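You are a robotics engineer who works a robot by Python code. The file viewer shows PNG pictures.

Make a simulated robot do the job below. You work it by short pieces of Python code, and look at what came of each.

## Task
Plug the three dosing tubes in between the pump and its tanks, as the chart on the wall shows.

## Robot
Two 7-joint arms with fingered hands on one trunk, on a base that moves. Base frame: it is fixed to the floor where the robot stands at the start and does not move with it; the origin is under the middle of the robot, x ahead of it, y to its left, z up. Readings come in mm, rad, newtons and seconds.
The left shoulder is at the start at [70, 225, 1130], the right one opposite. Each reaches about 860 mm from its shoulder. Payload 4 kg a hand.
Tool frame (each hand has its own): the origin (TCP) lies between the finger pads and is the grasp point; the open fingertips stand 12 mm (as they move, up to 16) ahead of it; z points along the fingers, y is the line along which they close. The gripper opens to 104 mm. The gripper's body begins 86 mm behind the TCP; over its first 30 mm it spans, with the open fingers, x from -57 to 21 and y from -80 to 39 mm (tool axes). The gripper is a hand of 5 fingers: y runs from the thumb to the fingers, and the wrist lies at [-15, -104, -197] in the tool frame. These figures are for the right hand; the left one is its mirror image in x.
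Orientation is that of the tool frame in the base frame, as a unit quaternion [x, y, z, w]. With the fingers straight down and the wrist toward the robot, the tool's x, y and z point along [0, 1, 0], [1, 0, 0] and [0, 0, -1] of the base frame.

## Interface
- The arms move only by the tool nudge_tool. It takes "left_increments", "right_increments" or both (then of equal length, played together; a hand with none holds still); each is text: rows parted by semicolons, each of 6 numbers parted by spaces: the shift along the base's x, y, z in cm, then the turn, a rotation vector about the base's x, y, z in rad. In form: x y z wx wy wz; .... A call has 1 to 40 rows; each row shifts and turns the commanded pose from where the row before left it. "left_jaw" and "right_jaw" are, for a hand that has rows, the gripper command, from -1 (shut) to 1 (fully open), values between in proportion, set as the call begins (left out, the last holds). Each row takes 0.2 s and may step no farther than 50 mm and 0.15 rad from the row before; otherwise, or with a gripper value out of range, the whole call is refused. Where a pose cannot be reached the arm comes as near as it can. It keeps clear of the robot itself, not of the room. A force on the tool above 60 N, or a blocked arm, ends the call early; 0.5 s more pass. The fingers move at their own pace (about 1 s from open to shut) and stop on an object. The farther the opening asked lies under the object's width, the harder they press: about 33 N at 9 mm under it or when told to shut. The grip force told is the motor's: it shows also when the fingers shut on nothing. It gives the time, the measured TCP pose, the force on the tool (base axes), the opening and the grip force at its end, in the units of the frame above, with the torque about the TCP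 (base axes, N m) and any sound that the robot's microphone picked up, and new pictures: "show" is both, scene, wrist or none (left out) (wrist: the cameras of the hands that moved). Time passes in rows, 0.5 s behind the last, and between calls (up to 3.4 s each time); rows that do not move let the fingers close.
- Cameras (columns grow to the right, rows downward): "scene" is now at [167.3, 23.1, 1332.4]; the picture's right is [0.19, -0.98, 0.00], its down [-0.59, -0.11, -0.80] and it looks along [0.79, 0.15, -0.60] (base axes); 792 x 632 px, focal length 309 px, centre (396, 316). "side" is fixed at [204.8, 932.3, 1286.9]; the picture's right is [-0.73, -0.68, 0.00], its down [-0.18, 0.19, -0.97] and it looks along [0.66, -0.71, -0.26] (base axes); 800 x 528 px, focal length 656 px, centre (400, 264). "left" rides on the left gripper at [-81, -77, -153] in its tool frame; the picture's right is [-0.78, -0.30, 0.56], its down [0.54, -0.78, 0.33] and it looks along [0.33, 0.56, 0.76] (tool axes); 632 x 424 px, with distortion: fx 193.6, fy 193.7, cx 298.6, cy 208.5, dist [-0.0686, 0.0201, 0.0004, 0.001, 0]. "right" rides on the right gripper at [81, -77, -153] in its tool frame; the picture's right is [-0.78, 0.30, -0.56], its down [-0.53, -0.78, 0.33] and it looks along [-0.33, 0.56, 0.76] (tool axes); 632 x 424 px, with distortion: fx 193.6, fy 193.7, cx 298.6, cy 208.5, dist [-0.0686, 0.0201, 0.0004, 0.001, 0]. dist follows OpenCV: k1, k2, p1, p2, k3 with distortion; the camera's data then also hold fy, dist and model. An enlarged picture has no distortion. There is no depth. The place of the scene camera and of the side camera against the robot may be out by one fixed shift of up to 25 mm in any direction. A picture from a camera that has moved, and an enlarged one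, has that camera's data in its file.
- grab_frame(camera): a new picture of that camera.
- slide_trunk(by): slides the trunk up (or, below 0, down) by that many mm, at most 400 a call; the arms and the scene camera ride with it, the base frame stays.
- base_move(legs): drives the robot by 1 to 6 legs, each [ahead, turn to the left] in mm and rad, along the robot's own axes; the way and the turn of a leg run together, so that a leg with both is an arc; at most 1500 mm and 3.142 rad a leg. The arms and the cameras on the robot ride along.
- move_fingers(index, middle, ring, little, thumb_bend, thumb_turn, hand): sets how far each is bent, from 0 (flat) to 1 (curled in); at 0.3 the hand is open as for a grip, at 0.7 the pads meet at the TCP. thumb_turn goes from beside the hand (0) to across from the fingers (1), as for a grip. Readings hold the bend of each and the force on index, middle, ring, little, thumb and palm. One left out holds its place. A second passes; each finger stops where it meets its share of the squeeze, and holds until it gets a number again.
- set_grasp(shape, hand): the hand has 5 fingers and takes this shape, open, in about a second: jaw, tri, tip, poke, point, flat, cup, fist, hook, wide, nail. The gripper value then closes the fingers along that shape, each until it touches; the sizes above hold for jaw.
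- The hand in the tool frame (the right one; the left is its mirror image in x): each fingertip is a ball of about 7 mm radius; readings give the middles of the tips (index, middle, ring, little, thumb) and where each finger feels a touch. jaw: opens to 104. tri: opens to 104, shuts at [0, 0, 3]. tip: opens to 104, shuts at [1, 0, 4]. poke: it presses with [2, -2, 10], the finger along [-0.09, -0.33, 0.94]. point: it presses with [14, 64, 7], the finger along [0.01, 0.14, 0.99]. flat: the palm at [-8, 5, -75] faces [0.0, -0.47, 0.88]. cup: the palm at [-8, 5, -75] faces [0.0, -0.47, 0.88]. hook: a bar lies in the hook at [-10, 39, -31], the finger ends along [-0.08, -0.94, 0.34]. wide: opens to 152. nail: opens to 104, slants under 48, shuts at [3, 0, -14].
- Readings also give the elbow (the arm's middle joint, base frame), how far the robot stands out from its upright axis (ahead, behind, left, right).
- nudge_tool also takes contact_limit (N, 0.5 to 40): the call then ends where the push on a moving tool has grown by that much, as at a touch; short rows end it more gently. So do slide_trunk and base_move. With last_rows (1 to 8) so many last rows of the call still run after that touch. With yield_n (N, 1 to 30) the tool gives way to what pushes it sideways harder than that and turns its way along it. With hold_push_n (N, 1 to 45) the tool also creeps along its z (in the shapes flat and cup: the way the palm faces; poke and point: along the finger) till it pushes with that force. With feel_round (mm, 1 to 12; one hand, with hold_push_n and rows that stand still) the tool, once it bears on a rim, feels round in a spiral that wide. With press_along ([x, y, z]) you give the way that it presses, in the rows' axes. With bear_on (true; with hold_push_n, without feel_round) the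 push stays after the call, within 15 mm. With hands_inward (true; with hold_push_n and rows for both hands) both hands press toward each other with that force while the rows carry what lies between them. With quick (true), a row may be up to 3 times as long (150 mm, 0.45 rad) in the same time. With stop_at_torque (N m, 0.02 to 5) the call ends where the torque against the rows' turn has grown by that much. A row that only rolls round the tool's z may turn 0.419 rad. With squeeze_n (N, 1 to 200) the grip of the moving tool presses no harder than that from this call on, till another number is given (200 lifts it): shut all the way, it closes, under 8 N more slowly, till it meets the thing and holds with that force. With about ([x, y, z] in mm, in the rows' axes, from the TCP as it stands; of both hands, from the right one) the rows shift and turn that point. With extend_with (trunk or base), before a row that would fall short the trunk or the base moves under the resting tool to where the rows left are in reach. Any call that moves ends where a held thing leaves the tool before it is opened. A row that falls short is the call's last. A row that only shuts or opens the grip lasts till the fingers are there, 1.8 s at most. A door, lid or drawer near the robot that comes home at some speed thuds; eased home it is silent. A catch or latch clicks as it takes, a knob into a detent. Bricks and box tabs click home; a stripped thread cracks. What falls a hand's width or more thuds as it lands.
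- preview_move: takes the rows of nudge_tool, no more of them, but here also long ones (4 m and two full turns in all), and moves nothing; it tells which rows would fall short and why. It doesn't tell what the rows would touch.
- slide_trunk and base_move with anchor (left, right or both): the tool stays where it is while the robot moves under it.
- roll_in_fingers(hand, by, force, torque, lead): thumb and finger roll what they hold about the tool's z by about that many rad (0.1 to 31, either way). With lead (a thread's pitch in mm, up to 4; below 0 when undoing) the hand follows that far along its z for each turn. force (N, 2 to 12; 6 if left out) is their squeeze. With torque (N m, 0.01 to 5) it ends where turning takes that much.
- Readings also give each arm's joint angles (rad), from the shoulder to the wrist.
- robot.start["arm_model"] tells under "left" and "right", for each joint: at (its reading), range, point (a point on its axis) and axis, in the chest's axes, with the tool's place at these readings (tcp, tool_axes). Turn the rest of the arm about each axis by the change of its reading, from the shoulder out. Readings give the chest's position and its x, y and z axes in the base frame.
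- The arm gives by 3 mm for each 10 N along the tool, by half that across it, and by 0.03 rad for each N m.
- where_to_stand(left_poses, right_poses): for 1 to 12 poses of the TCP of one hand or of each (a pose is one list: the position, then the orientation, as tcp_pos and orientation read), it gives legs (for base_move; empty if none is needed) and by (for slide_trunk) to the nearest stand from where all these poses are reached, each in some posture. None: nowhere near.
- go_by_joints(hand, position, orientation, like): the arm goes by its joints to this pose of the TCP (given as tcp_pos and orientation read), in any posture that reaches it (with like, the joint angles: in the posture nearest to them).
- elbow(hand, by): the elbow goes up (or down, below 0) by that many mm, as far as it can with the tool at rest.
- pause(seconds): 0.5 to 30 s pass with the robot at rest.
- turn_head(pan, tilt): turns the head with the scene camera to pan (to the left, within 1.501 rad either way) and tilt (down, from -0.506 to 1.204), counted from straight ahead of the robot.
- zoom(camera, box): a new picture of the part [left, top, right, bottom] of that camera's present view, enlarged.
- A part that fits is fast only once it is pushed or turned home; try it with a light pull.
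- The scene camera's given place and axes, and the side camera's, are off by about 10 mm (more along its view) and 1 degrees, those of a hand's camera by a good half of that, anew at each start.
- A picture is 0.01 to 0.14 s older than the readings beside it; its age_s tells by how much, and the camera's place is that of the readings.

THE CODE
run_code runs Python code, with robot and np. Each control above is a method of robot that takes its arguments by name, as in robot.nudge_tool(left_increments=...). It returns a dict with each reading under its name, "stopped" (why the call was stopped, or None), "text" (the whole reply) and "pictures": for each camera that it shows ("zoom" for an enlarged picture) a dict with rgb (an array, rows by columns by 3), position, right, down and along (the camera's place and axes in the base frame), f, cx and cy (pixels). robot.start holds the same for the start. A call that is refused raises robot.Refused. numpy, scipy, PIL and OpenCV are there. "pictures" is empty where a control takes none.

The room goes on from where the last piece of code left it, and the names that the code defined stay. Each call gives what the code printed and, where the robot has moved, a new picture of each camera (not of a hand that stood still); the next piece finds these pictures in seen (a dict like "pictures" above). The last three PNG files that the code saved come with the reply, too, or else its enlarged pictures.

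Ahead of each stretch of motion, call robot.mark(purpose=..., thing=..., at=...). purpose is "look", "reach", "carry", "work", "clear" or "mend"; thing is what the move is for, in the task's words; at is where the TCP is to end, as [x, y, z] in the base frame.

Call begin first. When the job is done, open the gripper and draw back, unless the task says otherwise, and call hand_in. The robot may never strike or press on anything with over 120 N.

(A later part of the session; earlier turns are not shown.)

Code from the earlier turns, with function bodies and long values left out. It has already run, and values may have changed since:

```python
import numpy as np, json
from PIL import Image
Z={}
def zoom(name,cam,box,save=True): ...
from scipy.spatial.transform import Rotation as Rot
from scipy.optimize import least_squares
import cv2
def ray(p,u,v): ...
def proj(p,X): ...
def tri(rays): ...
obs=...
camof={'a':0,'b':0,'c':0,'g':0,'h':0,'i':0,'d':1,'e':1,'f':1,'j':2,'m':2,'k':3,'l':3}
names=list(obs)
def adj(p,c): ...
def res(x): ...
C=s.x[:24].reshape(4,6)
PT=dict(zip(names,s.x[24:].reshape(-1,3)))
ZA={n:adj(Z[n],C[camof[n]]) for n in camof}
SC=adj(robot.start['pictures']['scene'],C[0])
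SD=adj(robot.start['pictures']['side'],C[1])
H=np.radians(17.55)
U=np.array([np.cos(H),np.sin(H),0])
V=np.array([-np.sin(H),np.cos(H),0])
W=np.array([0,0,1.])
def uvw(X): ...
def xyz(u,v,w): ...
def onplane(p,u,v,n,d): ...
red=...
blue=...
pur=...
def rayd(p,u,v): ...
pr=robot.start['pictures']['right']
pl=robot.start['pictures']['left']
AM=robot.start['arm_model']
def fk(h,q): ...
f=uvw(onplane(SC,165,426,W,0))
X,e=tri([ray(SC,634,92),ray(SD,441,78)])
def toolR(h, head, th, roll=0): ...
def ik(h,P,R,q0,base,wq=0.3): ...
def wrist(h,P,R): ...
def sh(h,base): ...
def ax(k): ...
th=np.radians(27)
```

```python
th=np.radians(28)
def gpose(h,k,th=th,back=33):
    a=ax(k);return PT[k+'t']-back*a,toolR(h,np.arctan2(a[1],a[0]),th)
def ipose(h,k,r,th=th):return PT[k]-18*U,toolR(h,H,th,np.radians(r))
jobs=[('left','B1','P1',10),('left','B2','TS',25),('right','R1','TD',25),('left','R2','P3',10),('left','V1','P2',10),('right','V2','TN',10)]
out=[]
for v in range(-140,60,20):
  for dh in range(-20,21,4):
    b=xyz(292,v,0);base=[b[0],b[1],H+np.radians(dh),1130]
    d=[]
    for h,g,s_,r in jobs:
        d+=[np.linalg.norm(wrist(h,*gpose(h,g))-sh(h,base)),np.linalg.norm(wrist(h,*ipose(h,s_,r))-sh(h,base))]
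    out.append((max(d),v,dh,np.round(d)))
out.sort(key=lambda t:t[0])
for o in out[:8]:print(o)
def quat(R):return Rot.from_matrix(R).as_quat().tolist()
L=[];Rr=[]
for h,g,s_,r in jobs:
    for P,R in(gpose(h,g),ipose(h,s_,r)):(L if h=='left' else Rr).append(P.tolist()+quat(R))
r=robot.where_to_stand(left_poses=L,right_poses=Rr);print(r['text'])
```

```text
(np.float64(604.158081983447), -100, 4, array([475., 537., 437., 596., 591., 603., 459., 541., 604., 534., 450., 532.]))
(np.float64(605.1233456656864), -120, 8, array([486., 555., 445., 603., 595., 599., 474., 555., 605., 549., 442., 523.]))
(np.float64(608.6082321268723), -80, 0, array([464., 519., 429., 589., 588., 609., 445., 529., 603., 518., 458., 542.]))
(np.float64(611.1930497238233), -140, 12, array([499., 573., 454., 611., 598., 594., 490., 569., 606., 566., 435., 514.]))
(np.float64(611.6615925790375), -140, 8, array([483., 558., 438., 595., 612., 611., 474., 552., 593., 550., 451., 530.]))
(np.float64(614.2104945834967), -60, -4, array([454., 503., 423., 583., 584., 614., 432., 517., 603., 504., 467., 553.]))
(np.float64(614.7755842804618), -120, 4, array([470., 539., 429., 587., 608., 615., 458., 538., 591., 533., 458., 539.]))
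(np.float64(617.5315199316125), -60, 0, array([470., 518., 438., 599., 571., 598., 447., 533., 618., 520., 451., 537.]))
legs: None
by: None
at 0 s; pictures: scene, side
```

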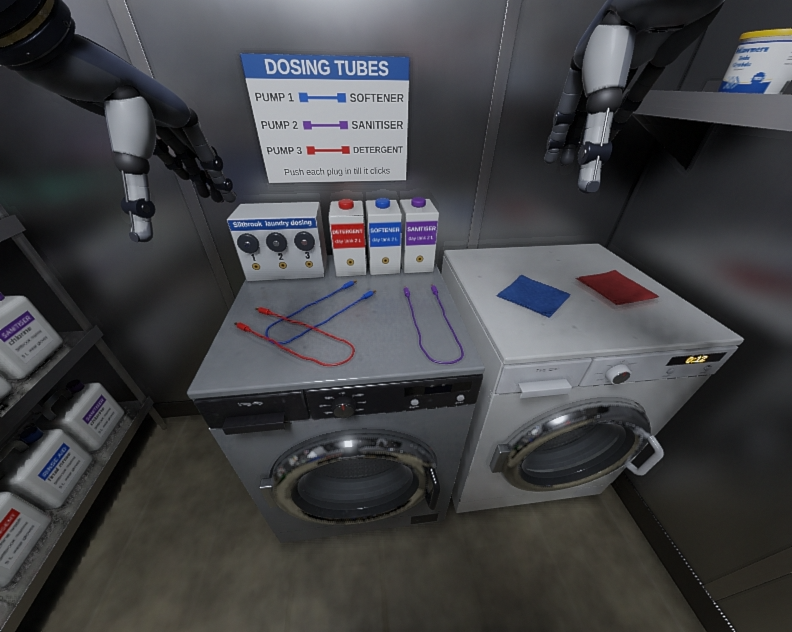

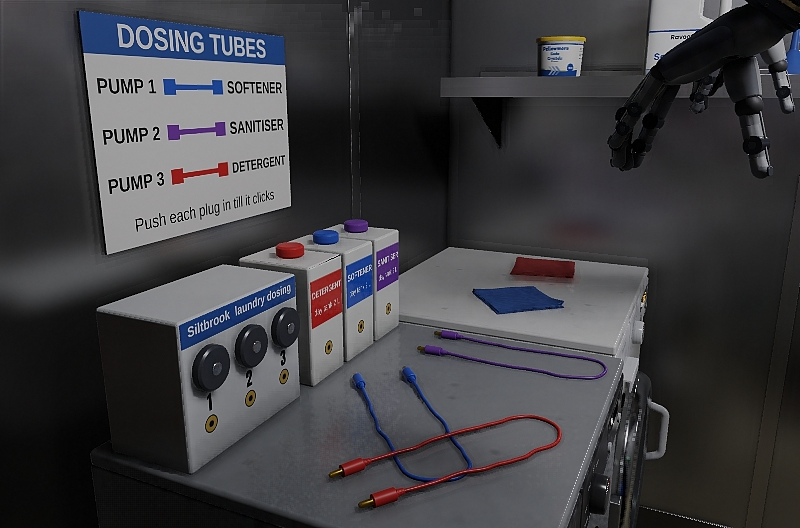

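```python
b=xyz(292,-85,0);base=[b[0],b[1],H+np.radians(1),1130];print(base)
q={h:np.array(AM[h]['at']) for h in AM}
for h,g,s_,r in jobs+[('right','R2','P3',30)]:
    for n,(P,R) in((g,gpose(h,g)),(s_,ipose(h,s_,r))):
        qq,e,el=ik(h,P,R,q[h],base);q[h]=qq
        w=robot.where_to_stand(**{h+'_poses':[P.tolist()+quat(R)]})
        print(h,n,qq,round(e,1),uvw(el).round(),w['text'].replace('\n',' '))
```

```text
[np.float64(304.03934491243047), np.float64(7.00547965667765), np.float64(0.3237585762449482), 1130]
left B1 [-1.13  2.55  0.77  1.87  0.78 -0.71  2.57] 85.8 [ 615.  319. 1237.] legs: [[225.0, 0.0]] by: 0.0
left P1 [-1.13  2.55  0.68  1.43  1.33 -1.02  2.67] 15.1 [ 615.  320. 1235.] legs: [[0.0, 0.321], [237.2, 0.0], [0.0, -0.321]] by: 0.0
left B2 [-1.13  2.55  0.83  2.03  0.76 -0.8   2.66] 98.6 [ 615.  319. 1238.] legs: [[150.0, 0.0]] by: 0.0
left TS [-1.13  2.55  0.98  1.81  1.38 -0.77  2.98] 178.9 [ 615.  317. 1240.] legs: [[0.0, -0.464], [335.4, 0.0], [0.0, 0.464]] by: 0.0
right R1 [ 1.26 -0.38 -1.57  1.09 -2.67  1.41 -0.89] 17.8 [ 648. -162. 1039.] legs: [[0.0, 1.107], [335.4, 0.0], [0.0, -1.107]] by: 0.0
right TD [ 1.35 -0.2  -1.2   0.78 -2.48  1.65 -0.44] 0.0 [ 678. -220. 1068.] legs: [[0.0, 0.785], [212.1, 0.0], [0.0, 0.262]] by: 0.0
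left R2 [-1.13  2.55  0.65  1.52  1.86 -1.57  2.98] 102.9 [ 615.  321. 1235.] legs: [[0.0, 0.464], [167.7, 0.0], [0.0, -0.464]] by: 0.0
left P3 [-1.13  2.55  0.86  1.66  1.25 -1.06  2.86] 74.6 [ 615.  318. 1238.] legs: [[225.0, 0.0], [0.0, -0.262]] by: 0.0
left V1 [-1.13  2.55  1.02  2.02  1.28 -0.99  2.98] 239.1 [ 615.  317. 1241.] legs: [[0.0, -0.464], [335.4, 0.0], [0.0, 0.464]] by: 0.0
left P2 [-1.13  2.55  0.78  1.56  1.27 -1.06  2.78] 41.2 [ 615.  319. 1237.] legs: [[0.0, 0.321], [237.2, 0.0], [0.0, -0.321]] by: 0.0
right V2 [ 1.35  0.45 -1.6   1.69 -2.43  1.95 -0.27] 0.0 [ 666. -430. 1062.] legs: [[0.0, 0.321], [237.2, 0.0], [0.0, -0.059]] by: 0.0
right TN [ 1.43  0.32 -1.48  1.26 -2.34  1.75 -0.47] 0.0 [ 684. -387. 1087.] legs: [[0.0, 0.464], [167.7, 0.0], [0.0, 0.583]] by: 0.0
right R2 [ 1.19 -0.38 -1.57  1.26 -2.74  1.52 -0.73] 52.0 [ 640. -163. 1019.] legs: [[0.0, 0.983], [270.4, 0.0], [0.0, -0.983]] by: 0.0
right P3 [ 1.5  -0.38 -1.57  0.57 -2.06  1.35 -0.3 ] 30.4 [ 661. -162. 1108.] legs: [[0.0, 0.785], [212.1, 0.0], [0.0, 0.262]] by: 0.0
at 0 s; pictures: scene, side
```

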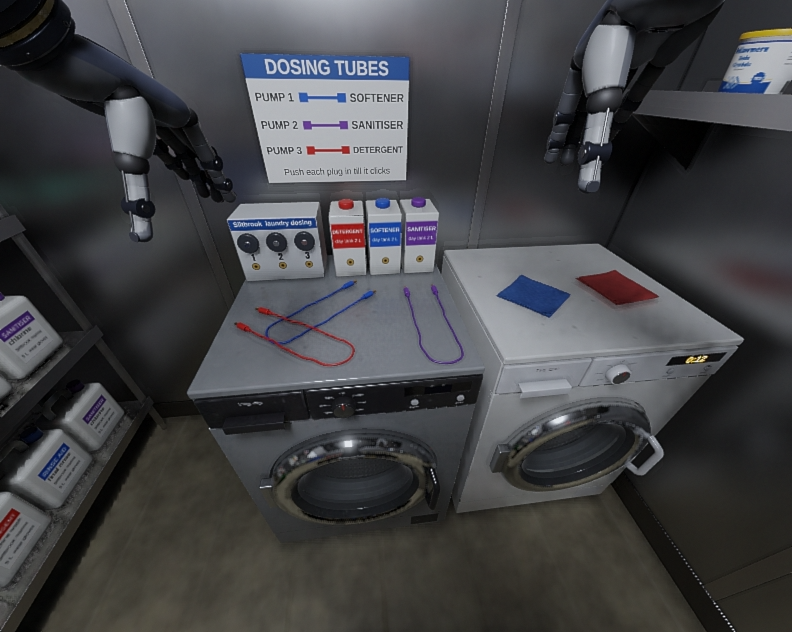

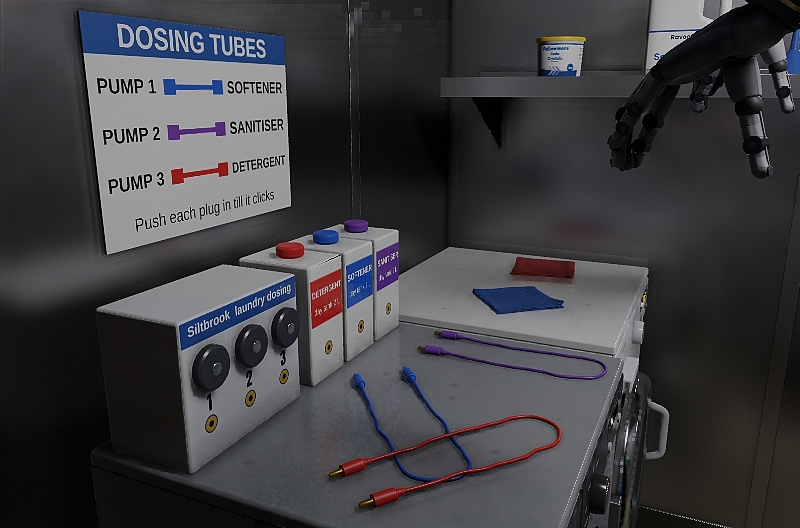

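```python
import time
from scipy.optimize import minimize
for h in AM:
    m=AM[h];m['A']=np.array(m['axis']);m['A']/=np.linalg.norm(m['A'],axis=1)[:,None];m['P']=np.array(m['point'])
    m['K']=np.array([[[0,-a[2],a[1]],[a[2],0,-a[0]],[-a[1],a[0],0]] for a in m['A']]);m['K2']=m['K']@m['K']
def fkj(h,q):
    m=AM[h];d=q-np.array(m['at']);Rs=np.eye(3)+np.sin(d)[:,None,None]*m['K']+(1-np.cos(d))[:,None,None]*m['K2']
    R=np.eye(3);t=np.zeros(3);pts=np.zeros((7,3));axs=np.zeros((7,3))
    for i in range(7):
        p=m['P'][i];pts[i]=R@p+t;axs[i]=R@m['A'][i];t=R@(p-Rs[i]@p)+t;R=R@Rs[i]
    P=R@np.array(m['tcp'])+t
    return P,R@np.array(m['tool_axes']).T,pts,np.r_[np.cross(axs,P-pts).T,200*axs.T]
QN={'right':np.array([1.3,0.3,-1.4,1.3,-1.9,1.4,-0.8])}
QN['left']=QN['right']*[1,1,-1,1,-1,1,-1]
print(fkj('right',QN['right'])[0],fkj('left',QN['left'])[0])
QN['left2']=QN['right']*[1,1,-1,1,-1,-1,-1];print(fkj('left',QN['left2'])[0])
for sg in np.ndindex(2,2,2,2):
    qq=QN['right'].copy();qq[[2,4,5,6]]*=np.array(sg)*2-1
    if np.linalg.norm(fkj('left',qq)[0]*[1,-1,1]-fkj('right',QN['right'])[0])<15:print('mirror',sg);QN['left']=qq
def ik2(h,P,R,q0,base,it=40):
    Rb=Rot.from_euler('z',base[2]).as_matrix();o=np.array([base[0],base[1],base[3]]);p=Rb.T@(P-o);Rc=Rb.T@R
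    rg=np.array(AM[h]['range']);q=q0.copy()
    for i in range(it):
        a,B,pts,J=fkj(h,q);e=np.r_[p-a,200*Rot.from_matrix(Rc@B.T).as_rotvec()]
        n=np.linalg.norm(e);e=e*min(1,120/max(n,1e-9))
        Ji=J.T@np.linalg.inv(J@J.T+25*np.eye(6))
        g=np.exp(-(q-rg[:,0])/.25)-np.exp(-(rg[:,1]-q)/.25)
        q=np.clip(q+Ji@e+(np.eye(7)-Ji@J)@g*(.25 if i<it-5 else 0),rg[:,0],rg[:,1])
    mg=np.minimum(q-rg[:,0],rg[:,1]-q);mg[3]-=.4
    return q,(mg.min() if n<1 else -n/100),Rb@pts[3]+o
def best(h,P,R,base):
    return max([ik2(h,P,R,q0,base) for q0 in(QN[h],)],key=lambda t:t[1])
t0=time.time()
for v,dh,z in[(-85,0,1130),(-85,0,1200),(0,0,1130),(0,-17,1130),(-40,-17,1130),(0,20,1130),(0,30,1130),(-40,30,1130)]:
    b=xyz(288,v,0);base=[b[0],b[1],H+np.radians(dh),z];print(v,dh,z)
    for h in('left','right'):
        print('  ',h,' '.join('%s %.2f'%(k,best(h,*gpose(h,k),base)[1]) for k in['B1','B2','R1','R2','V1','V2']),'|',' '.join('%s %.2f/%.2f'%(k,best(h,*ipose(h,k,5),base)[1],best(h,*ipose(h,k,30),base)[1]) for k in['P1','P2','P3','TD','TS','TN']))
print(time.time()-t0)
```

```text
[ 609.61    6.33 -294.01] [ 361.89  734.11 -238.21]
[356.13 635.82 185.61]
mirror (1, 1, 1, 1)
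-85 0 1130
   left B1 0.42 B2 0.32 R1 0.20 R2 0.22 V1 0.01 V2 -1.91 | P1 0.57/0.72 P2 0.51/0.68 P3 0.47/0.65 TD 0.41/0.62 TS 0.09/0.41 TN -2.15/-0.18
   right B1 -2.09 B2 -1.01 R1 -0.80 R2 -1.78 V1 0.36 V2 0.37 | P1 -3.08/-3.14 P2 -2.14/-2.56 P3 -2.81/-1.83 TD -1.58/0.25 TS 0.30/0.58 TN 0.44/0.63
-85 0 1200
   left B1 0.31 B2 0.31 R1 0.24 R2 0.26 V1 -0.20 V2 -4.12 | P1 0.59/0.82 P2 0.59/0.79 P3 0.53/0.75 TD 0.42/0.69 TS -0.03/0.39 TN -1.31/-0.39
   right B1 -2.05 B2 -1.43 R1 -1.05 R2 -1.97 V1 0.37 V2 0.40 | P1 -4.61/-3.23 P2 -3.20/-2.65 P3 -2.86/-2.02 TD -1.50/0.22 TS 0.27/0.56 TN 0.50/0.72
0 0 1130
   left B1 0.49 B2 0.50 R1 0.18 R2 0.24 V1 -2.08 V2 -3.88 | P1 0.50/0.68 P2 0.46/0.65 P3 0.43/0.62 TD 0.17/0.47 TS -1.89/0.09 TN -3.08/-2.19
   right B1 -4.28 B2 0.02 R1 0.16 R2 -0.05 V1 0.38 V2 0.36 | P1 -2.05/-2.38 P2 -2.72/-1.69 P3 -1.87/0.10 TD 0.24/0.52 TS 0.43/0.62 TN 0.48/0.66
0 -17 1130
   left B1 0.31 B2 0.22 R1 0.18 R2 0.18 V1 0.15 V2 -1.79 | P1 0.40/0.45 P2 0.37/0.44 P3 0.37/0.48 TD 0.35/0.54 TS 0.30/0.53 TN -1.47/0.19
   right B1 -2.64 B2 -2.64 R1 -1.19 R2 -1.91 V1 0.37 V2 0.48 | P1 -5.51/-4.96 P2 -5.10/-3.97 P3 -4.14/-2.93 TD -2.46/-0.47 TS 0.01/0.28 TN 0.32/0.49
-40 -17 1130
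   left B1 0.25 B2 0.13 R1 0.17 R2 0.14 V1 0.23 V2 -0.17 | P1 0.43/0.49 P2 0.38/0.44 P3 0.37/0.45 TD 0.36/0.54 TS 0.32/0.54 TN -0.42/0.43
   right B1 -3.22 B2 -3.15 R1 -1.99 R2 -2.63 V1 0.27 V2 0.45 | P1 -6.25/-5.47 P2 -5.44/-4.50 P3 -4.65/-3.49 TD -3.05/-1.79 TS -0.76/0.17 TN 0.22/0.43
0 20 1130
   left B1 0.15 B2 0.10 R1 0.02 R2 0.20 V1 -4.07 V2 -5.24 | P1 0.32/0.39 P2 0.14/0.35 P3 -0.77/0.17 TD -3.02/-1.76 TS -4.40/-3.24 TN -5.72/-4.57
   right B1 0.03 B2 0.16 R1 0.42 R2 0.34 V1 0.11 V2 0.06 | P1 -3.96/-0.16 P2 -0.04/0.50 P3 0.30/0.53 TD 0.35/0.53 TS 0.35/0.43 TN 0.36/0.40
0 30 1130
   left B1 -0.74 B2 -0.74 R1 -2.36 R2 0.07 V1 -4.82 V2 -5.87 | P1 -1.25/-0.07 P2 -1.88/-0.36 P3 -2.30/-1.89 TD -14.36/-3.18 TS -5.03/-3.88 TN -6.20/-5.20
   right B1 0.11 B2 0.17 R1 0.26 R2 0.32 V1 -0.03 V2 -0.06 | P1 -0.25/0.42 P2 0.27/0.50 P3 0.30/0.49 TD 0.31/0.39 TS 0.28/0.28 TN 0.28/0.28
-40 30 1130
   left B1 0.01 B2 0.00 R1 -2.12 R2 0.15 V1 -4.28 V2 -5.34 | P1 -0.93/-0.07 P2 -1.90/-0.39 P3 -2.14/-0.68 TD -3.15/-2.87 TS -4.43/-3.23 TN -5.73/-4.75
   right B1 0.07 B2 0.17 R1 0.39 R2 0.40 V1 0.02 V2 -0.04 | P1 -2.39/0.10 P2 -0.03/0.50 P3 0.29/0.50 TD 0.31/0.46 TS 0.29/0.31 TN 0.27/0.27
10.706629514694214
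at 0 s; pictures: none, as the robot has not moved
```

```python
zoom('o','right',[0,290,200,424]);zoom('p','left',[440,280,632,424]);zoom('q','right',[0,180,260,300])
```

```text
o {'position': array([ 440.9,  -21.8, 1420.2]), 'right': array([ 0.3 , -0.78,  0.56]), 'down': array([-0.78, -0.53, -0.33]), 'along': array([ 0.55, -0.33, -0.76]), 'f': 563.3, 'cx': 916.2, 'cy': -244.0, 'age_s': 0.028, 'rgb': (421, 632, 3)}
p {'position': array([ 366. ,  189.2, 1375.8]), 'right': array([-0.3 , -0.78, -0.56]), 'down': array([-0.78,  0.53, -0.33]), 'along': array([ 0.56,  0.33, -0.76]), 'f': 524.4, 'cx': -305.5, 'cy': -195.4, 'age_s': 0.03, 'rgb': (421, 632, 3)}
q {'position': array([ 440.9,  -21.8, 1420.2]), 'right': array([ 0.3 , -0.78,  0.56]), 'down': array([-0.78, -0.53, -0.33]), 'along': array([ 0.55, -0.33, -0.76]), 'f': 446.3, 'cx': 721.4, 'cy': 134.1, 'age_s': 0.028, 'rgb': (421, 632, 3)}
at 0 s; pictures: o.png, p.png, q.png
```

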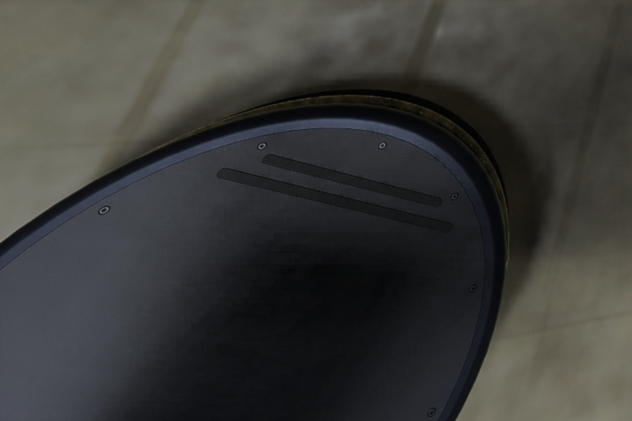

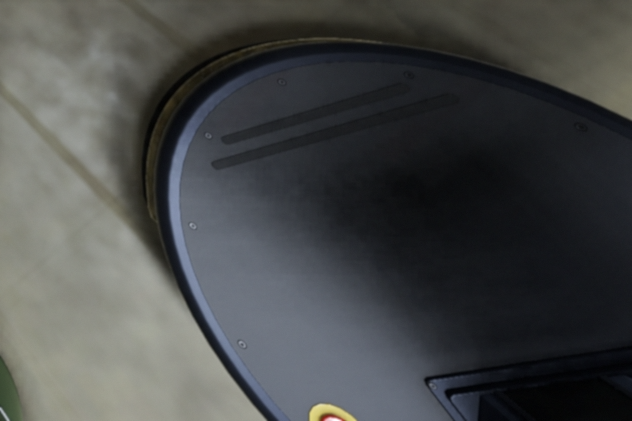

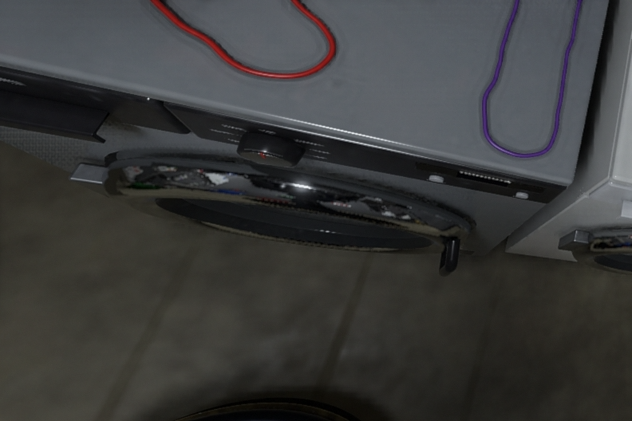

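```python
O=adj(Z['o'],C[2]);Pp=adj(Z['p'],C[3]);Q=adj(Z['q'],C[2]);N_=adj(Z['n'],C[0])
for a,b in[((262,146),(208,135)),((382,145),(282,82)),((454,196),(409,76)),((104,210),(193,226)),((222,174),(215,164)),((448,227),(452,99))]:
    print(tri([ray(O,*a),ray(Pp,*b)]))
print('handle',uvw(tri([ray(Q,447,272),ray(N_,562,385)])[0]),'hinge',uvw(tri([ray(Q,71,178),ray(N_,56,393)])[0]))
for z in(230,260,300,700):print(z,uvw(onplane(Q,300,252,W,z)),uvw(onplane(N_,330,500,W,z)))
for z in(100,200,250):print(z,uvw(onplane(Q,275,399,W,z)))
```

```text
(array([207.88, 122.67, 279.81]), [1.577039789341538, 1.5770397893415127])
(array([238.92,   9.9 , 282.16]), [1.5467082968094203, 1.546708296809476])
(array([ 208.1 , -103.08,  279.39]), [1.3848292533598645, 1.3848292533598439])
(array([124.72, 205.38, 282.34]), [2.702392065346619, 2.7023920653467126])
(array([176.73, 137.23, 282.47]), [0.6690887625468337, 0.66908876254685])
(array([ 177.79, -117.34,  283.2 ]), [1.3944232882059608, 1.3944232882058554])
handle [ 496.18 -192.26  562.78] hinge [567.02 252.79 497.82]
230 [537.63  49.05 230.  ] [548.17  23.45 230.  ]
260 [534.41  43.95 260.  ] [537.65  21.53 260.  ]
300 [530.12  37.15 300.  ] [523.62  18.98 300.  ]
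700 [487.21 -30.87 700.  ] [383.35  -6.53 700.  ]
100 [277.41  12.74 100.  ]
200 [287.47   0.17 200.  ]
250 [292.51  -6.12 250.  ]
at 0 s; pictures: none, as the robot has not moved
```

```python
th=np.radians(28)
for v,dh,z in[(0,-12,1130),(0,-18,1130),(0,-24,1130),(0,-18,1180),(-40,-18,1150),(0,18,1150),(0,24,1150),(0,30,1150),(30,22,1150),(0,24,1200)]:
    b=xyz(246,v,0);base=[b[0],b[1],H+np.radians(dh),z];print(v,dh,z)
    h='left' if dh<0 else 'right'
    print('  ',h,' '.join('%s %.2f'%(k,best(h,*gpose(h,k),base)[1]) for k in['B1','B2','R1','R2','V1','V2']),'|',' '.join('%s %.2f/%.2f'%(k,best(h,*ipose(h,k,10),base)[1],best(h,*ipose(h,k,30),base)[1]) for k in['P1','P2','P3','TD','TS','TN']))
```

```text
0 -12 1130
   left B1 0.46 B2 0.44 R1 0.17 R2 0.20 V1 -1.23 V2 -1.62 | P1 0.53/0.68 P2 0.49/0.64 P3 0.46/0.61 TD 0.42/0.59 TS -0.09/0.30 TN -1.31/-1.11
0 -18 1130
   left B1 0.43 B2 0.34 R1 0.17 R2 0.17 V1 0.13 V2 -1.59 | P1 0.50/0.64 P2 0.45/0.62 P3 0.43/0.59 TD 0.41/0.57 TS 0.12/0.52 TN -4.44/-0.08
0 -24 1130
   left B1 0.35 B2 0.24 R1 0.15 R2 0.13 V1 0.21 V2 -0.20 | P1 0.47/0.55 P2 0.42/0.52 P3 0.40/0.55 TD 0.39/0.55 TS 0.37/0.54 TN -0.54/0.15
0 -18 1180
   left B1 0.36 B2 0.39 R1 0.21 R2 0.22 V1 -0.02 V2 -11.47 | P1 0.57/0.67 P2 0.52/0.65 P3 0.48/0.66 TD 0.45/0.63 TS 0.03/0.48 TN -11.09/-0.33
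-40 -18 1150
   left B1 0.36 B2 0.28 R1 0.18 R2 0.17 V1 0.24 V2 -0.73 | P1 0.56/0.68 P2 0.50/0.63 P3 0.46/0.63 TD 0.44/0.60 TS 0.37/0.59 TN -0.70/0.14
0 18 1150
   right B1 -2.18 B2 0.13 R1 0.51 R2 0.35 V1 0.32 V2 0.26 | P1 -4.93/-0.56 P2 -0.80/0.06 P3 0.12/0.52 TD 0.43/0.59 TS 0.45/0.62 TN 0.49/0.63
0 24 1150
   right B1 -0.10 B2 0.16 R1 0.49 R2 0.46 V1 0.23 V2 0.18 | P1 -5.49/-0.13 P2 -1.00/0.36 P3 0.39/0.56 TD 0.41/0.57 TS 0.42/0.56 TN 0.46/0.54
0 30 1150
   right B1 0.07 B2 0.17 R1 0.38 R2 0.42 V1 0.14 V2 0.11 | P1 -1.06/0.07 P2 0.13/0.55 P3 0.37/0.54 TD 0.39/0.55 TS 0.39/0.47 TN 0.44/0.47
30 22 1150
   right B1 -0.03 B2 0.17 R1 0.42 R2 0.44 V1 0.22 V2 0.20 | P1 -0.46/-0.34 P2 -0.13/0.45 P3 0.40/0.57 TD 0.42/0.58 TS 0.44/0.58 TN 0.49/0.58
0 24 1200
   right B1 -0.88 B2 0.19 R1 0.42 R2 0.45 V1 0.30 V2 0.26 | P1 -0.81/-0.83 P2 -0.27/0.30 P3 0.32/0.63 TD 0.46/0.64 TS 0.48/0.60 TN 0.54/0.58
at 0 s; pictures: none, as the robot has not moved
```

```python
LOG=[]
def show(r,h='left'):
    global last
    last=r;LOG.append(r)
    print('stopped:',r['stopped'],'t',r['time'])
    if h+'_tcp_pos' in r:
        print(' uvw',uvw(np.array(r[h+'_tcp_pos'])),'F(uvw)',uvw(np.array(r[h+'_contact_force'])),'T',r[h+'_ft_torque'],'w',r[h+'_grip_width'],'g',r[h+'_grasp_force'],'ff',r[h+'_finger forces'])
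    for l in r['text'].split('\n'):
        if not any(l.startswith(s) for s in('left_','right_','time','trunk travel','robot x','stands out','chest','head pan')):print(' |',l)
P,R=gpose('left','B1')
robot.mark(purpose='reach',thing='blue dosing tube',at=P.tolist())
r=robot.base_move(legs=[[124.5,0.36],[124.5,-0.36]]);show(r);print(r['text'])
r=robot.set_grasp(shape='tip',hand='left');show(r);print(r['text'])
zoom('a1','left',[180,130,400,340])
```

```text
stopped: None t 3.2
 uvw [ 752.86   80.64 1221.5 ] F(uvw) [-1.63  1.14  0.2 ] T [-0.05, -0.01, 0.0] w 103.9 g 0.0 ff [0.1, 0.0, 0.1, 0.0, 0.0, 0.1]
time: 3.2
left_tcp_pos: [693.5, 303.9, 1221.5]
left_orientation: [0.714, 0.7, -0.001, 0.001]
left_contact_force: [-1.9, 0.6, 0.2]
left_ft_torque: [-0.05, -0.01, 0.0]
left_grip_width: 103.9
left_grasp_force: 0.0
left_shape: jaw
left_bend: [0.3, 0.3, 0.3, 0.3, 0.3, 0.97]
left_finger forces: [0.1, 0.0, 0.1, 0.0, 0.0, 0.1]
left_fingertips: [[-5.9, 58.6, 3.2], [10.7, 59.1, 3.3], [27.8, 59.9, -0.3], [42.7, 56.4, -19.3], [0.2, -59.3, 1.8]]
left_joint angles: [-0.112, 2.224, 0.745, 1.927, 1.969, -1.307, 0.757]
left_elbow: [364.4, 520.0, 1340.1]
right_tcp_pos: [760.7, -70.5, 1266.9]
right_orientation: [0.714, 0.7, 0.0, 0.001]
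right_contact_force: [-0.4, 0.6, 1.0]
right_ft_torque: [0.02, 0.0, -0.01]
right_grip_width: 103.9
right_grasp_force: 0.1
right_shape: jaw
right_bend: [0.3, 0.3, 0.3, 0.3, 0.3, 0.97]
right_finger forces: [0.0, 0.0, 0.0, 0.1, 0.0, 0.0]
right_fingertips: [[6.4, 58.1, 2.8], [-11.4, 59.8, 4.6], [-27.9, 59.2, -0.1], [-43.5, 57.2, -18.7], [-0.3, -59.6, 2.2]]
right_joint angles: [2.285, 0.515, -1.485, 1.527, -1.515, 1.693, -2.122]
right_elbow: [532.3, -332.3, 1325.1]
trunk travel left (down, up): [-625.0, 315.0]
robot x, y, heading: [243.6, 44.7, -0.017]
stands out: [592.0, 270.0, 560.0, 439.0]
chest position: [246.3, 43.8, 1129.8]
chest axes: [[0.9998, -0.0196, 0.0005], [0.0196, 0.9998, -0.0002], [-0.0005, 0.0002, 1.0]]
head pan, tilt: [0.194, 0.639]
stopped: None t 4.1
 uvw [ 752.75   81.3  1222.8 ] F(uvw) [ 0.5   0.58 -0.1 ] T [0.01, 0.05, 0.03] w 103.2 g 0.0 ff [0.1, 0.0, 0.0, 0.0, 0.0, 0.1]
time: 4.1
left_tcp_pos: [693.2, 304.5, 1222.8]
left_orientation: [0.713, 0.701, 0.0, 0.001]
left_contact_force: [0.3, 0.7, -0.1]
left_ft_torque: [0.01, 0.05, 0.03]
left_grip_width: 103.2
left_grasp_force: 0.0
left_shape: tip
left_bend: [0.31, 0.92, 0.93, 0.93, 0.3, 0.97]
left_finger forces: [0.1, 0.0, 0.0, 0.0, 0.0, 0.1]
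left_fingertips: [[-1.4, 58.0, 3.2], [8.4, -3.3, -44.8], [25.3, -6.8, -52.4], [36.9, -9.1, -57.0], [0.2, -59.3, 1.8]]
left_joint angles: [-0.112, 2.224, 0.745, 1.927, 1.967, -1.307, 0.759]
left_elbow: [364.4, 520.0, 1340.1]
right_tcp_pos: [761.0, -71.6, 1266.6]
right_orientation: [0.714, 0.7, 0.0, 0.0]
right_contact_force: [0.2, -0.6, 0.0]
right_ft_torque: [0.0, 0.02, 0.03]
right_grip_width: 103.9
right_grasp_force: 0.1
right_shape: jaw
right_bend: [0.3, 0.3, 0.3, 0.3, 0.3, 0.97]
right_finger forces: [0.1, 0.0, 0.0, 0.0, 0.0, 0.0]
right_fingertips: [[6.4, 58.1, 2.8], [-11.4, 59.8, 4.6], [-27.9, 59.2, -0.1], [-43.5, 57.2, -18.7], [-0.3, -59.6, 2.2]]
right_joint angles: [2.285, 0.515, -1.485, 1.527, -1.515, 1.693, -2.122]
right_elbow: [532.3, -332.3, 1325.1]
trunk travel left (down, up): [-625.0, 315.0]
robot x, y, heading: [243.5, 44.7, -0.017]
stands out: [593.0, 270.0, 560.0, 440.0]
chest position: [245.8, 42.4, 1130.7]
chest axes: [[0.9998, -0.0197, -0.0002], [0.0197, 0.9998, 0.0], [0.0002, 0.0, 1.0]]
head pan, tilt: [0.194, 0.639]
a1 {'position': array([ 616. ,  224.7, 1376.2]), 'right': array([-0.31, -0.77, -0.56]), 'down': array([-0.77,  0.55, -0.33]), 'along': array([ 0.56,  0.32, -0.76]), 'f': 372.3, 'cx': 334.3, 'cy': 156.2, 'age_s': 0.039, 'rgb': (421, 632, 3)}
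at 4 s; pictures: scene, right, left, side, a1.png
```

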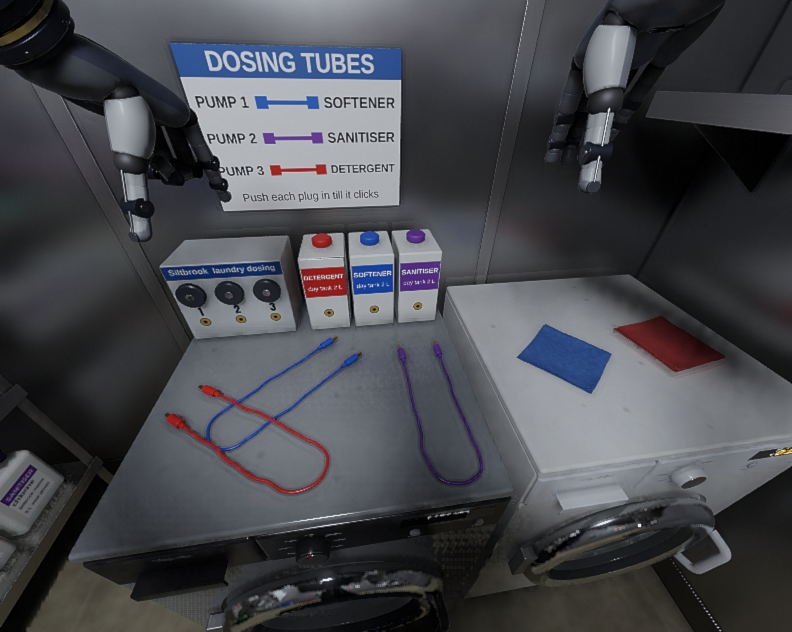

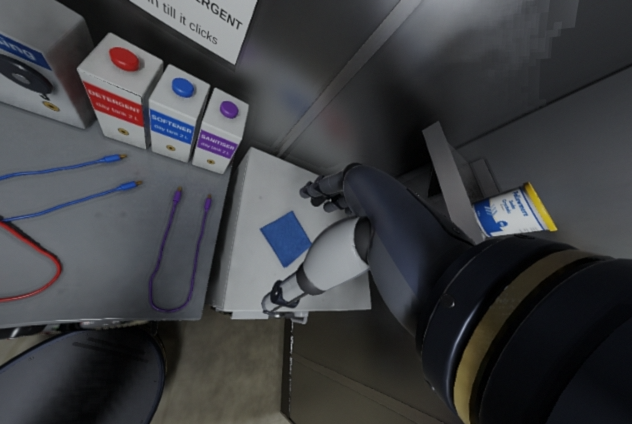

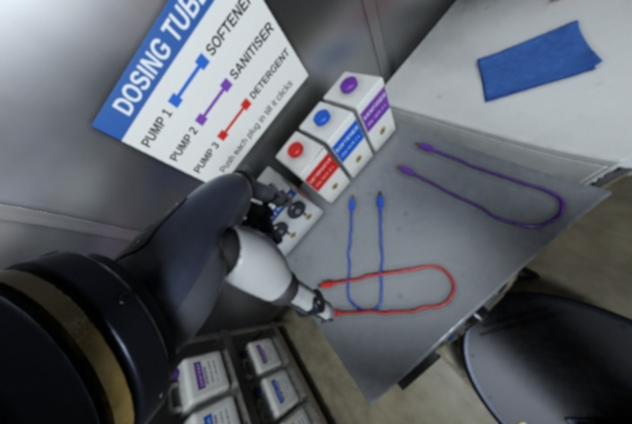

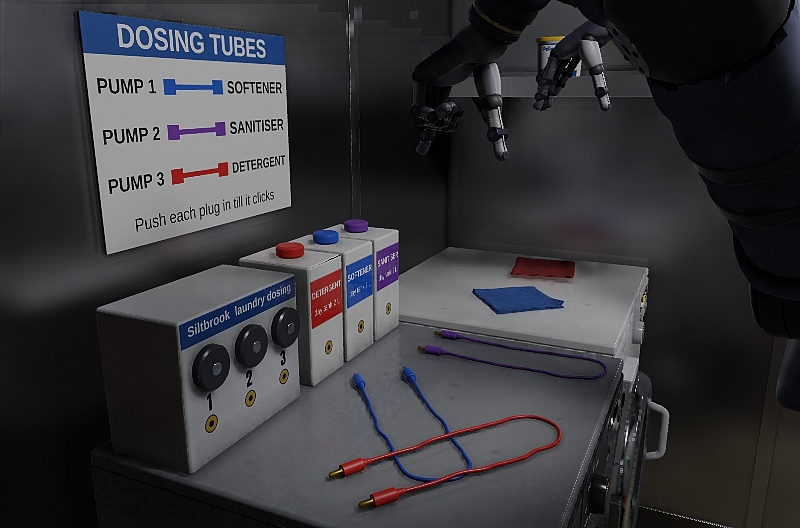

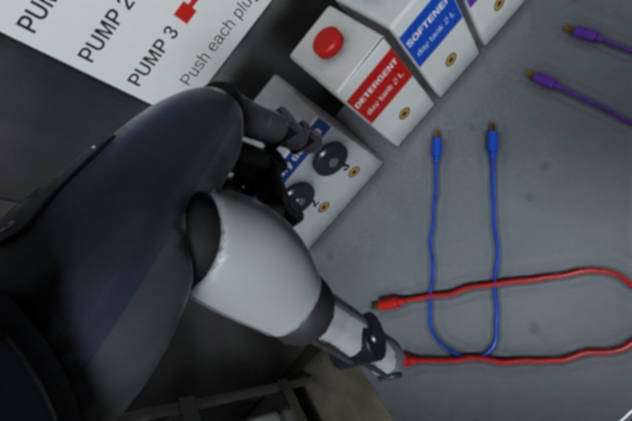

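```python
def Mcam(p):return np.c_[p['right'],p['down'],p['along']]
# mount errors in camera axes
CE={}
for n,i in(('scene',0),('side',1),('right',2),('left',3)):
    M=Mcam(robot.start['pictures'][n]);CE[n]=np.r_[M.T@C[i,:3],M.T@C[i,3:]]
def cal(p,cam,ce=None):
    c=CE[cam] if ce is None else ce;M=Mcam(p);Uu,_,Vt=np.linalg.svd(M);M=Uu@Vt
    q=dict(p);q['position']=p['position']+M@c[:3];M2=M@Rot.from_rotvec(c[3:6]).as_matrix()
    q['right'],q['down'],q['along']=M2.T;return q
def projd(p,X):
    if 'dist' not in p:return proj(p,X)
    d=Mcam(p).T@(np.array(X)-p['position']);x,y=d[:2]/d[2];k1,k2,p1,p2,k3=p['dist'];r2=x*x+y*y;s=1+k1*r2+k2*r2*r2
    return np.array([p['cx']+p['f']*(x*s+2*p1*x*y+p2*(r2+2*x*x)),p['cy']+p['fy']*(y*s+p1*(r2+2*y*y)+2*p2*x*y)])
def frame(cam):return robot.grab_frame(camera=cam)['pictures'][cam]
def snap(cam,X,half,name=None,full=None):
    p=cal(full or frame(cam),cam);c=projd(p,X);d=Mcam(p).T@(X-p['position']);hh,ww=p['rgb'].shape[:2]
    if d[2]<0 or not(0<c[0]<ww and 0<c[1]<hh):return None
    hy=max(half*p['f']/d[2],hh/14);hx=hy*ww/hh
    box=[max(0,c[0]-hx),max(0,c[1]-hy),min(ww,c[0]+hx),min(hh,c[1]+hy)]
    z=robot.zoom(camera=cam,box=[int(round(b)) for b in box])['pictures']['zoom'];z['cam']=cam
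    if name:Z[name]=z;Image.fromarray(z['rgb']).save(name+'.png')
    return z
def ringpts(X,rad,n=40):
    t=np.linspace(0,2*np.pi,n,endpoint=False);return X+rad*(np.cos(t)[:,None]*V+np.sin(t)[:,None]*W)
def findsock(z,X,dbg=None):
    p=cal(z,z['cam']);c=proj(p,X);e=np.array([proj(p,x) for x in ringpts(X,9.5)]);A0=cv2.contourArea(e.astype(np.float32))
    im=cv2.GaussianBlur(z['rgb'].astype(np.float32),(0,0),1);y=((im[...,0]+im[...,1])/2-im[...,2])/(im.sum(2)/3+10)
    hsv=cv2.cvtColor(im.astype(np.uint8),cv2.COLOR_RGB2HSV)
    m=((y>.45)&(hsv[...,0]>12)&(hsv[...,0]<32)).astype(np.uint8)
    cs,_=cv2.findContours(m,cv2.RETR_EXTERNAL,cv2.CHAIN_APPROX_NONE);b=None
    for k in cs:
        if len(k)<20:continue
        hl=cv2.convexHull(k);A=cv2.contourArea(hl)
        if not .6<A/A0<1.4:continue
        el=cv2.fitEllipse(k);Ae=np.pi*el[1][0]*el[1][1]/4;d=np.linalg.norm(np.array(el[0])-c)
        if abs(Ae/cv2.contourArea(k)-1)<.04 and d<3*np.sqrt(A0) and(b is None or d<b[0]):b=(d,np.array(el[0])+.5,A/A0)
    return None if b is None else b[1:]
SOCK=['P1','P2','P3','TD','TS','TN'];OBS=[];VID=[0]
def addviews(cams,keys=SOCK):
    for cam in cams:
        full=frame(cam);VID[0]+=1;o=[]
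        for k in keys:
            z=snap(cam,PT[k],25,full=full)
            f=None if z is None else findsock(z,PT[k])
            if f is not None:
                zz={a:b for a,b in z.items() if a!='rgb'};OBS.append((VID[0],cam,k,zz,f[0]));p=cal(z,cam)
                o.append('%s %s a%.2f'%(k,((f[0]-proj(p,PT[k]))/p['f']*((PT[k]-p['position'])@p['along'])).round(1),f[1]))
        print(cam,'; '.join(o))
for k,o in obs.items():
    for n,u,v in o:
        cam=['scene','side','right','left'][camof[n]];OBS.append((-1-camof[n],cam,k,{a:b for a,b in Z[n].items() if a!='rgb'},np.array([u,v],float)))
addviews(['scene','side','right','left'])
def cur(h):
    r=[x for x in LOG if h+'_tcp_pos' in x][-1];return np.array(r[h+'_tcp_pos']),Rot.from_quat(r[h+'_orientation']).as_matrix()
def seg(P0,R0,P1,R1,step=45,rstep=.14,n=None):
    rv=Rot.from_matrix(R1@R0.T).as_rotvec();n=n or int(max(1,np.ceil(np.linalg.norm(P1-P0)/step),np.ceil(np.linalg.norm(rv)/rstep)))
    return [np.r_[(P1-P0)/n,rv/n]]*n
def txt(rows):return '; '.join('%.3f %.3f %.3f %.4f %.4f %.4f'%(r[0]/10,r[1]/10,r[2]/10,*r[3:]) for r in rows)
th=np.radians(32)
P,R=gpose('left','B1',th)
print(robot.preview_move(left_increments=txt(seg(*cur('left'),P-100*R[:,2],R)+seg(P-100*R[:,2],R,P,R)))['text'])
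Image.fromarray(frame('scene')['rgb']).save('s.png')
```

```text
scene P1 [0.9 1. ] a1.05; P2 [1.5 0.9] a1.03; P3 [1.3 0.9] a1.02; TD [1.2 0.8] a1.01; TS [1.2 0.5] a1.04; TN [1.3 0.5] a1.04
side P1 [-0.1  0.1] a1.04; P2 [-0.   0.1] a1.03; P3 [-0.1  0.5] a1.00; TD [0.4 0.2] a1.04; TS [0.  0.2] a1.03; TN [0.1 0.5] a0.97
right P3 [-0.4  2.5] a1.00; TD [-1.3  2.4] a1.02; TS [-1.1  2. ] a1.01; TN [-1.  2.] a1.00
left P2 [0.2 0.5] a0.99; P3 [0.3 0.2] a0.99; TD [ 0.3 -0.3] a0.99; TS [-0.6 -0.7] a0.99; TN [-1.3 -0.6] a0.97
left hand would fall short: row 12 (row 12: joint 1, 2 at its end (1 is at the shoulder); short by 4.0 mm and 0.0 rad; another posture of the arm reaches the last pose; with extend_with the robot looks for a place from which the rows are in reach)
left fingertips at the last pose, as now bent (base frame): [[931.0, 333.0, 856.0], [871.0, 299.0, 892.0], [854.0, 304.0, 889.0], [842.0, 309.0, 887.0], [869.0, 234.0, 856.0]]
at 4 s; pictures: scene, side, s.png
```

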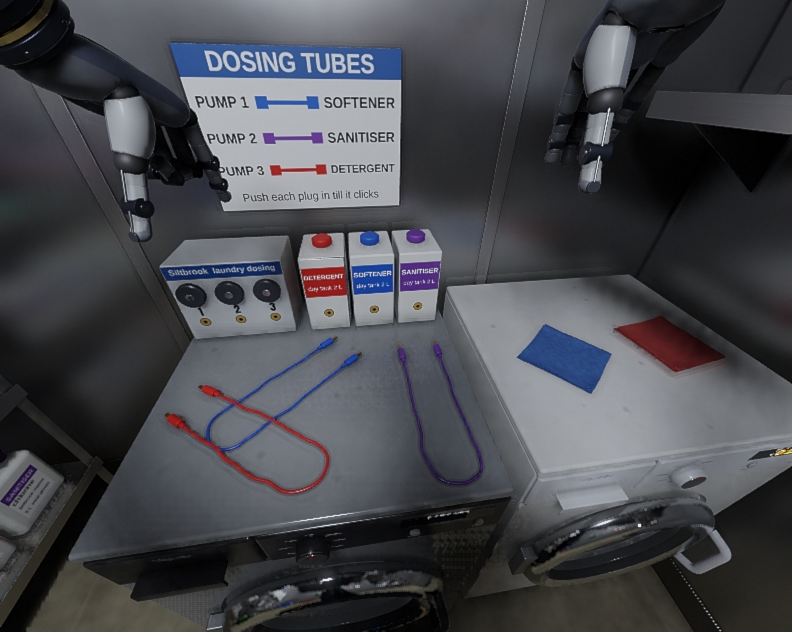

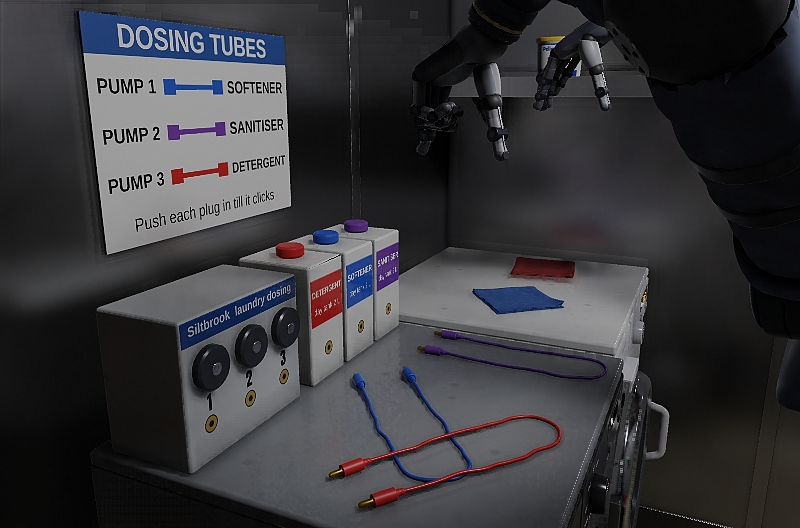

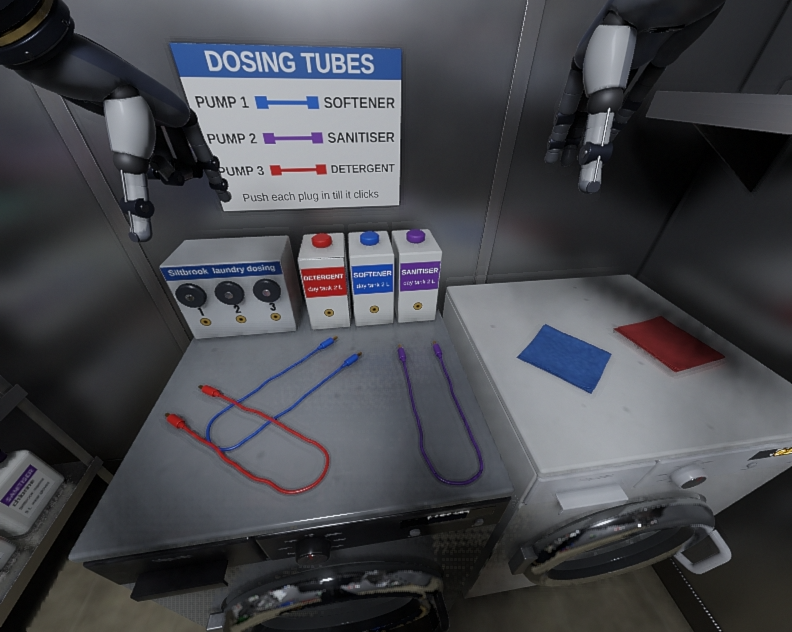

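```python
def curbase():
    r=[x for x in LOG if 'chest position' in x][-1];c=r['chest position'];a=r['chest axes'][0];return [c[0],c[1],np.arctan2(a[1],a[0]),c[2]]
def curq(h):return np.array([x for x in LOG if h+'_joint angles' in x][-1][h+'_joint angles'])
def fkw(h,q,base):
    Rb=Rot.from_euler('z',base[2]).as_matrix();o=np.array([base[0],base[1],base[3]]);a,B,pts,_=fkj(h,q);return Rb@a+o,Rb@B,pts@Rb.T+o
base=curbase();q0=curq('left')
QA=QN['left'].copy();QB=QA+[0,0,0,0,np.pi,0,np.pi];QB[5]=-QA[5]
for nm,qs in(('A',QA),('B',QB)):
    print(nm)
    for n,(P,R) in [('B1',gpose('left','B1',th)),('P1',ipose('left','P1',10,th)),('B2',gpose('left','B2',th)),('TS',ipose('left','TS',28,th)),('R1',gpose('left','R1',th)),('TD',ipose('left','TD',15,th)),('R2',gpose('left','R2',th)),('P3',ipose('left','P3',10,th)),('V1',gpose('left','V1',th))]:
        q,m,el=ik2('left',P,R,qs,base);print('  ',n,q,round(m,2),uvw(el).round())
P,R=gpose('left','B1',th)
for tgt in(xyz(850,70,1020),xyz(800,100,1100)):
  for nm,qs in(('A',QA),('B',QB)):
    q,m,el=ik2('left',tgt,R,qs,base);print(nm,q,m)
    print(np.array([uvw(fkw('left',q0+(q-q0)*s,base)[0]) for s in np.linspace(0,1,9)]).round().tolist())
```

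```text
A
   B1 [ 1.53  0.82 -1.86  1.76 -2.54  1.23 -0.65] 0.32 [ 684.  297. 1115.]
   P1 [ 1.54  1.13 -1.7   1.55 -2.27  1.47 -0.49] 0.54 [ 628.  381. 1124.]
   B2 [ 1.6   0.68 -1.97  1.89 -2.51  1.39 -0.43] 0.22 [ 701.  254. 1132.]
   TS [ 1.59  0.33 -1.74  1.13 -1.98  1.46 -0.08] 0.55 [ 715.  137. 1134.]
   R1 [ 1.78  0.71 -2.27  1.47 -1.46  1.85  0.64] 0.15 [ 695.  266. 1172.]
   TD [ 1.66  0.49 -1.88  1.3  -2.01  1.55 -0.13] 0.46 [ 713.  193. 1153.]
   R2 [ 1.83  0.92 -2.29  1.84 -1.6   1.87  0.73] 0.14 [ 664.  330. 1173.]
   P3 [ 1.67  0.77 -1.89  1.49 -2.13  1.56 -0.24] 0.44 [ 691.  282. 1149.]
   V1 [ 1.59 -0.11 -2.07  0.93 -1.83  1.78  0.02] 0.23 [ 676.    0. 1128.]
B
   B1 [ 1.25  0.84 -1.49  1.76  0.5  -1.33  2.32] 0.35 [ 672.  306. 1059.]
   P1 [ 1.33  1.13 -1.4   1.55  0.78 -1.54  2.58] 0.42 [ 625.  382. 1096.]
   B2 [ 1.24  0.73 -1.51  1.89  0.46 -1.55  2.45] 0.22 [ 684.  272. 1047.]
   TS [ 1.19  0.23 -0.95  1.13  0.48 -1.77  2.78] 0.23 [ 694.  117. 1020.]
   R1 [ 1.99  0.54 -2.57  1.53  1.92 -1.61  3.  ] -1.6 [ 693.  230. 1227.]
   TD [ 1.3   0.49 -1.27  1.3   0.68 -1.81  2.8 ] 0.19 [ 705.  196. 1057.]
   R2 [ 1.62  1.04 -1.97  1.9   1.41 -2.01  3.  ] -1.79 [ 648.  358. 1134.]
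   P3 [ 1.34  0.79 -1.39  1.48  0.74 -1.75  2.75] 0.25 [ 684.  288. 1079.]
   V1 [ 1.28 -0.06 -1.43  0.93  0.59 -2.01  2.96] -0.13 [ 672.   19. 1040.]
A [ 1.79  1.17 -1.65  2.22 -2.25  1.54 -0.86] -0.1106567051586681
[[752.0, 81.0, 1223.0], [854.0, 164.0, 1280.0], [893.0, 215.0, 1334.0], [890.0, 202.0, 1353.0], [860.0, 131.0, 1319.0], [817.0, 45.0, 1233.0], [785.0, -2.0, 1116.0], [798.0, 14.0, 1024.0], [850.0, 70.0, 1020.0]]
B [ 1.71  1.17 -1.55  2.22  0.88 -1.57  2.26] -0.11051625244172947
[[752.0, 81.0, 1223.0], [775.0, 163.0, 1204.0], [788.0, 221.0, 1167.0], [799.0, 246.0, 1120.0], [811.0, 239.0, 1074.0], [824.0, 207.0, 1038.0], [836.0, 161.0, 1017.0], [844.0, 112.0, 1012.0], [850.0, 70.0, 1020.0]]
A [ 2.05  1.26 -1.59  2.33 -1.99  1.69 -0.95] -0.21177381721546296
[[752.0, 81.0, 1223.0], [842.0, 153.0, 1294.0], [868.0, 197.0, 1365.0], [847.0, 182.0, 1400.0], [800.0, 118.0, 1379.0], [749.0, 43.0, 1300.0], [724.0, 6.0, 1188.0], [747.0, 30.0, 1101.0], [800.0, 100.0, 1100.0]]
B [ 2.02  1.26 -1.55  2.32  1.15 -1.7   2.19] -0.21165059766399852
[[752.0, 81.0, 1223.0], [762.0, 161.0, 1213.0], [765.0, 215.0, 1186.0], [768.0, 237.0, 1150.0], [775.0, 230.0, 1116.0], [784.0, 202.0, 1093.0], [791.0, 163.0, 1083.0], [797.0, 126.0, 1086.0], [800.0, 100.0, 1100.0]]
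at 4 s; pictures: none, as the robot has not moved
```

```python
P,R=gpose('left','B1',th);tgt=P-125*R[:,2]
q,m,el=ik2('left',tgt,R,QB,base);print(q,m)
path=[fkw('left',q0+(q-q0)*s,base) for s in np.linspace(0,1,11)]
pts=np.array([[0,65,3],[0,-66,2],[-81,-77,-153],[50,40,-30]])
mx=max(uvw(a+B@p_)[0] for a,B,_ in path for p_ in pts);mz=min(uvw(a+B@p_)[2] for a,B,_ in path for p_ in pts);print(mx,mz)
assert mx<975 and mz>900
robot.mark(purpose='reach',thing='blue dosing tube plug',at=P.tolist())
r=robot.go_by_joints(hand='left',position=tgt.tolist(),orientation=quat(R),like=q.tolist());show(r);print(r['left_joint angles'])
addviews(['left','scene'])
snap('left',PT['B1t']-25*ax('B1'),45,'b1l');snap('scene',PT['B1t']-25*ax('B1'),45,'b1s');None
```

```text
[ 1.52  1.06 -1.53  2.04  0.73 -1.46  2.26] 0.0691821394786255
949.0496957140408 950.7449114176356
stopped: None t 8.1
 uvw [899.79  50.43 963.8 ] F(uvw) [ 0.29 -0.09  0.5 ] T [0.01, 0.03, 0.04] w 103.7 g 0.0 ff [0.0, 0.0, 0.0, 0.1, 0.0, 0.1]
[1.44, 1.059, -1.431, 2.047, 0.709, -1.494, 2.231]
left P3 [2.9 5.9] a0.93; TD [3.7 5.8] a1.04; TS [3.8 4.8] a1.02; TN [2.8 3.9] a0.99
scene TD [1.  0.7] a1.01; TS [1.1 0.5] a1.03; TN [1.2 0.4] a1.04
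at 8 s; pictures: scene, left, side, b1l.png, b1s.png
```

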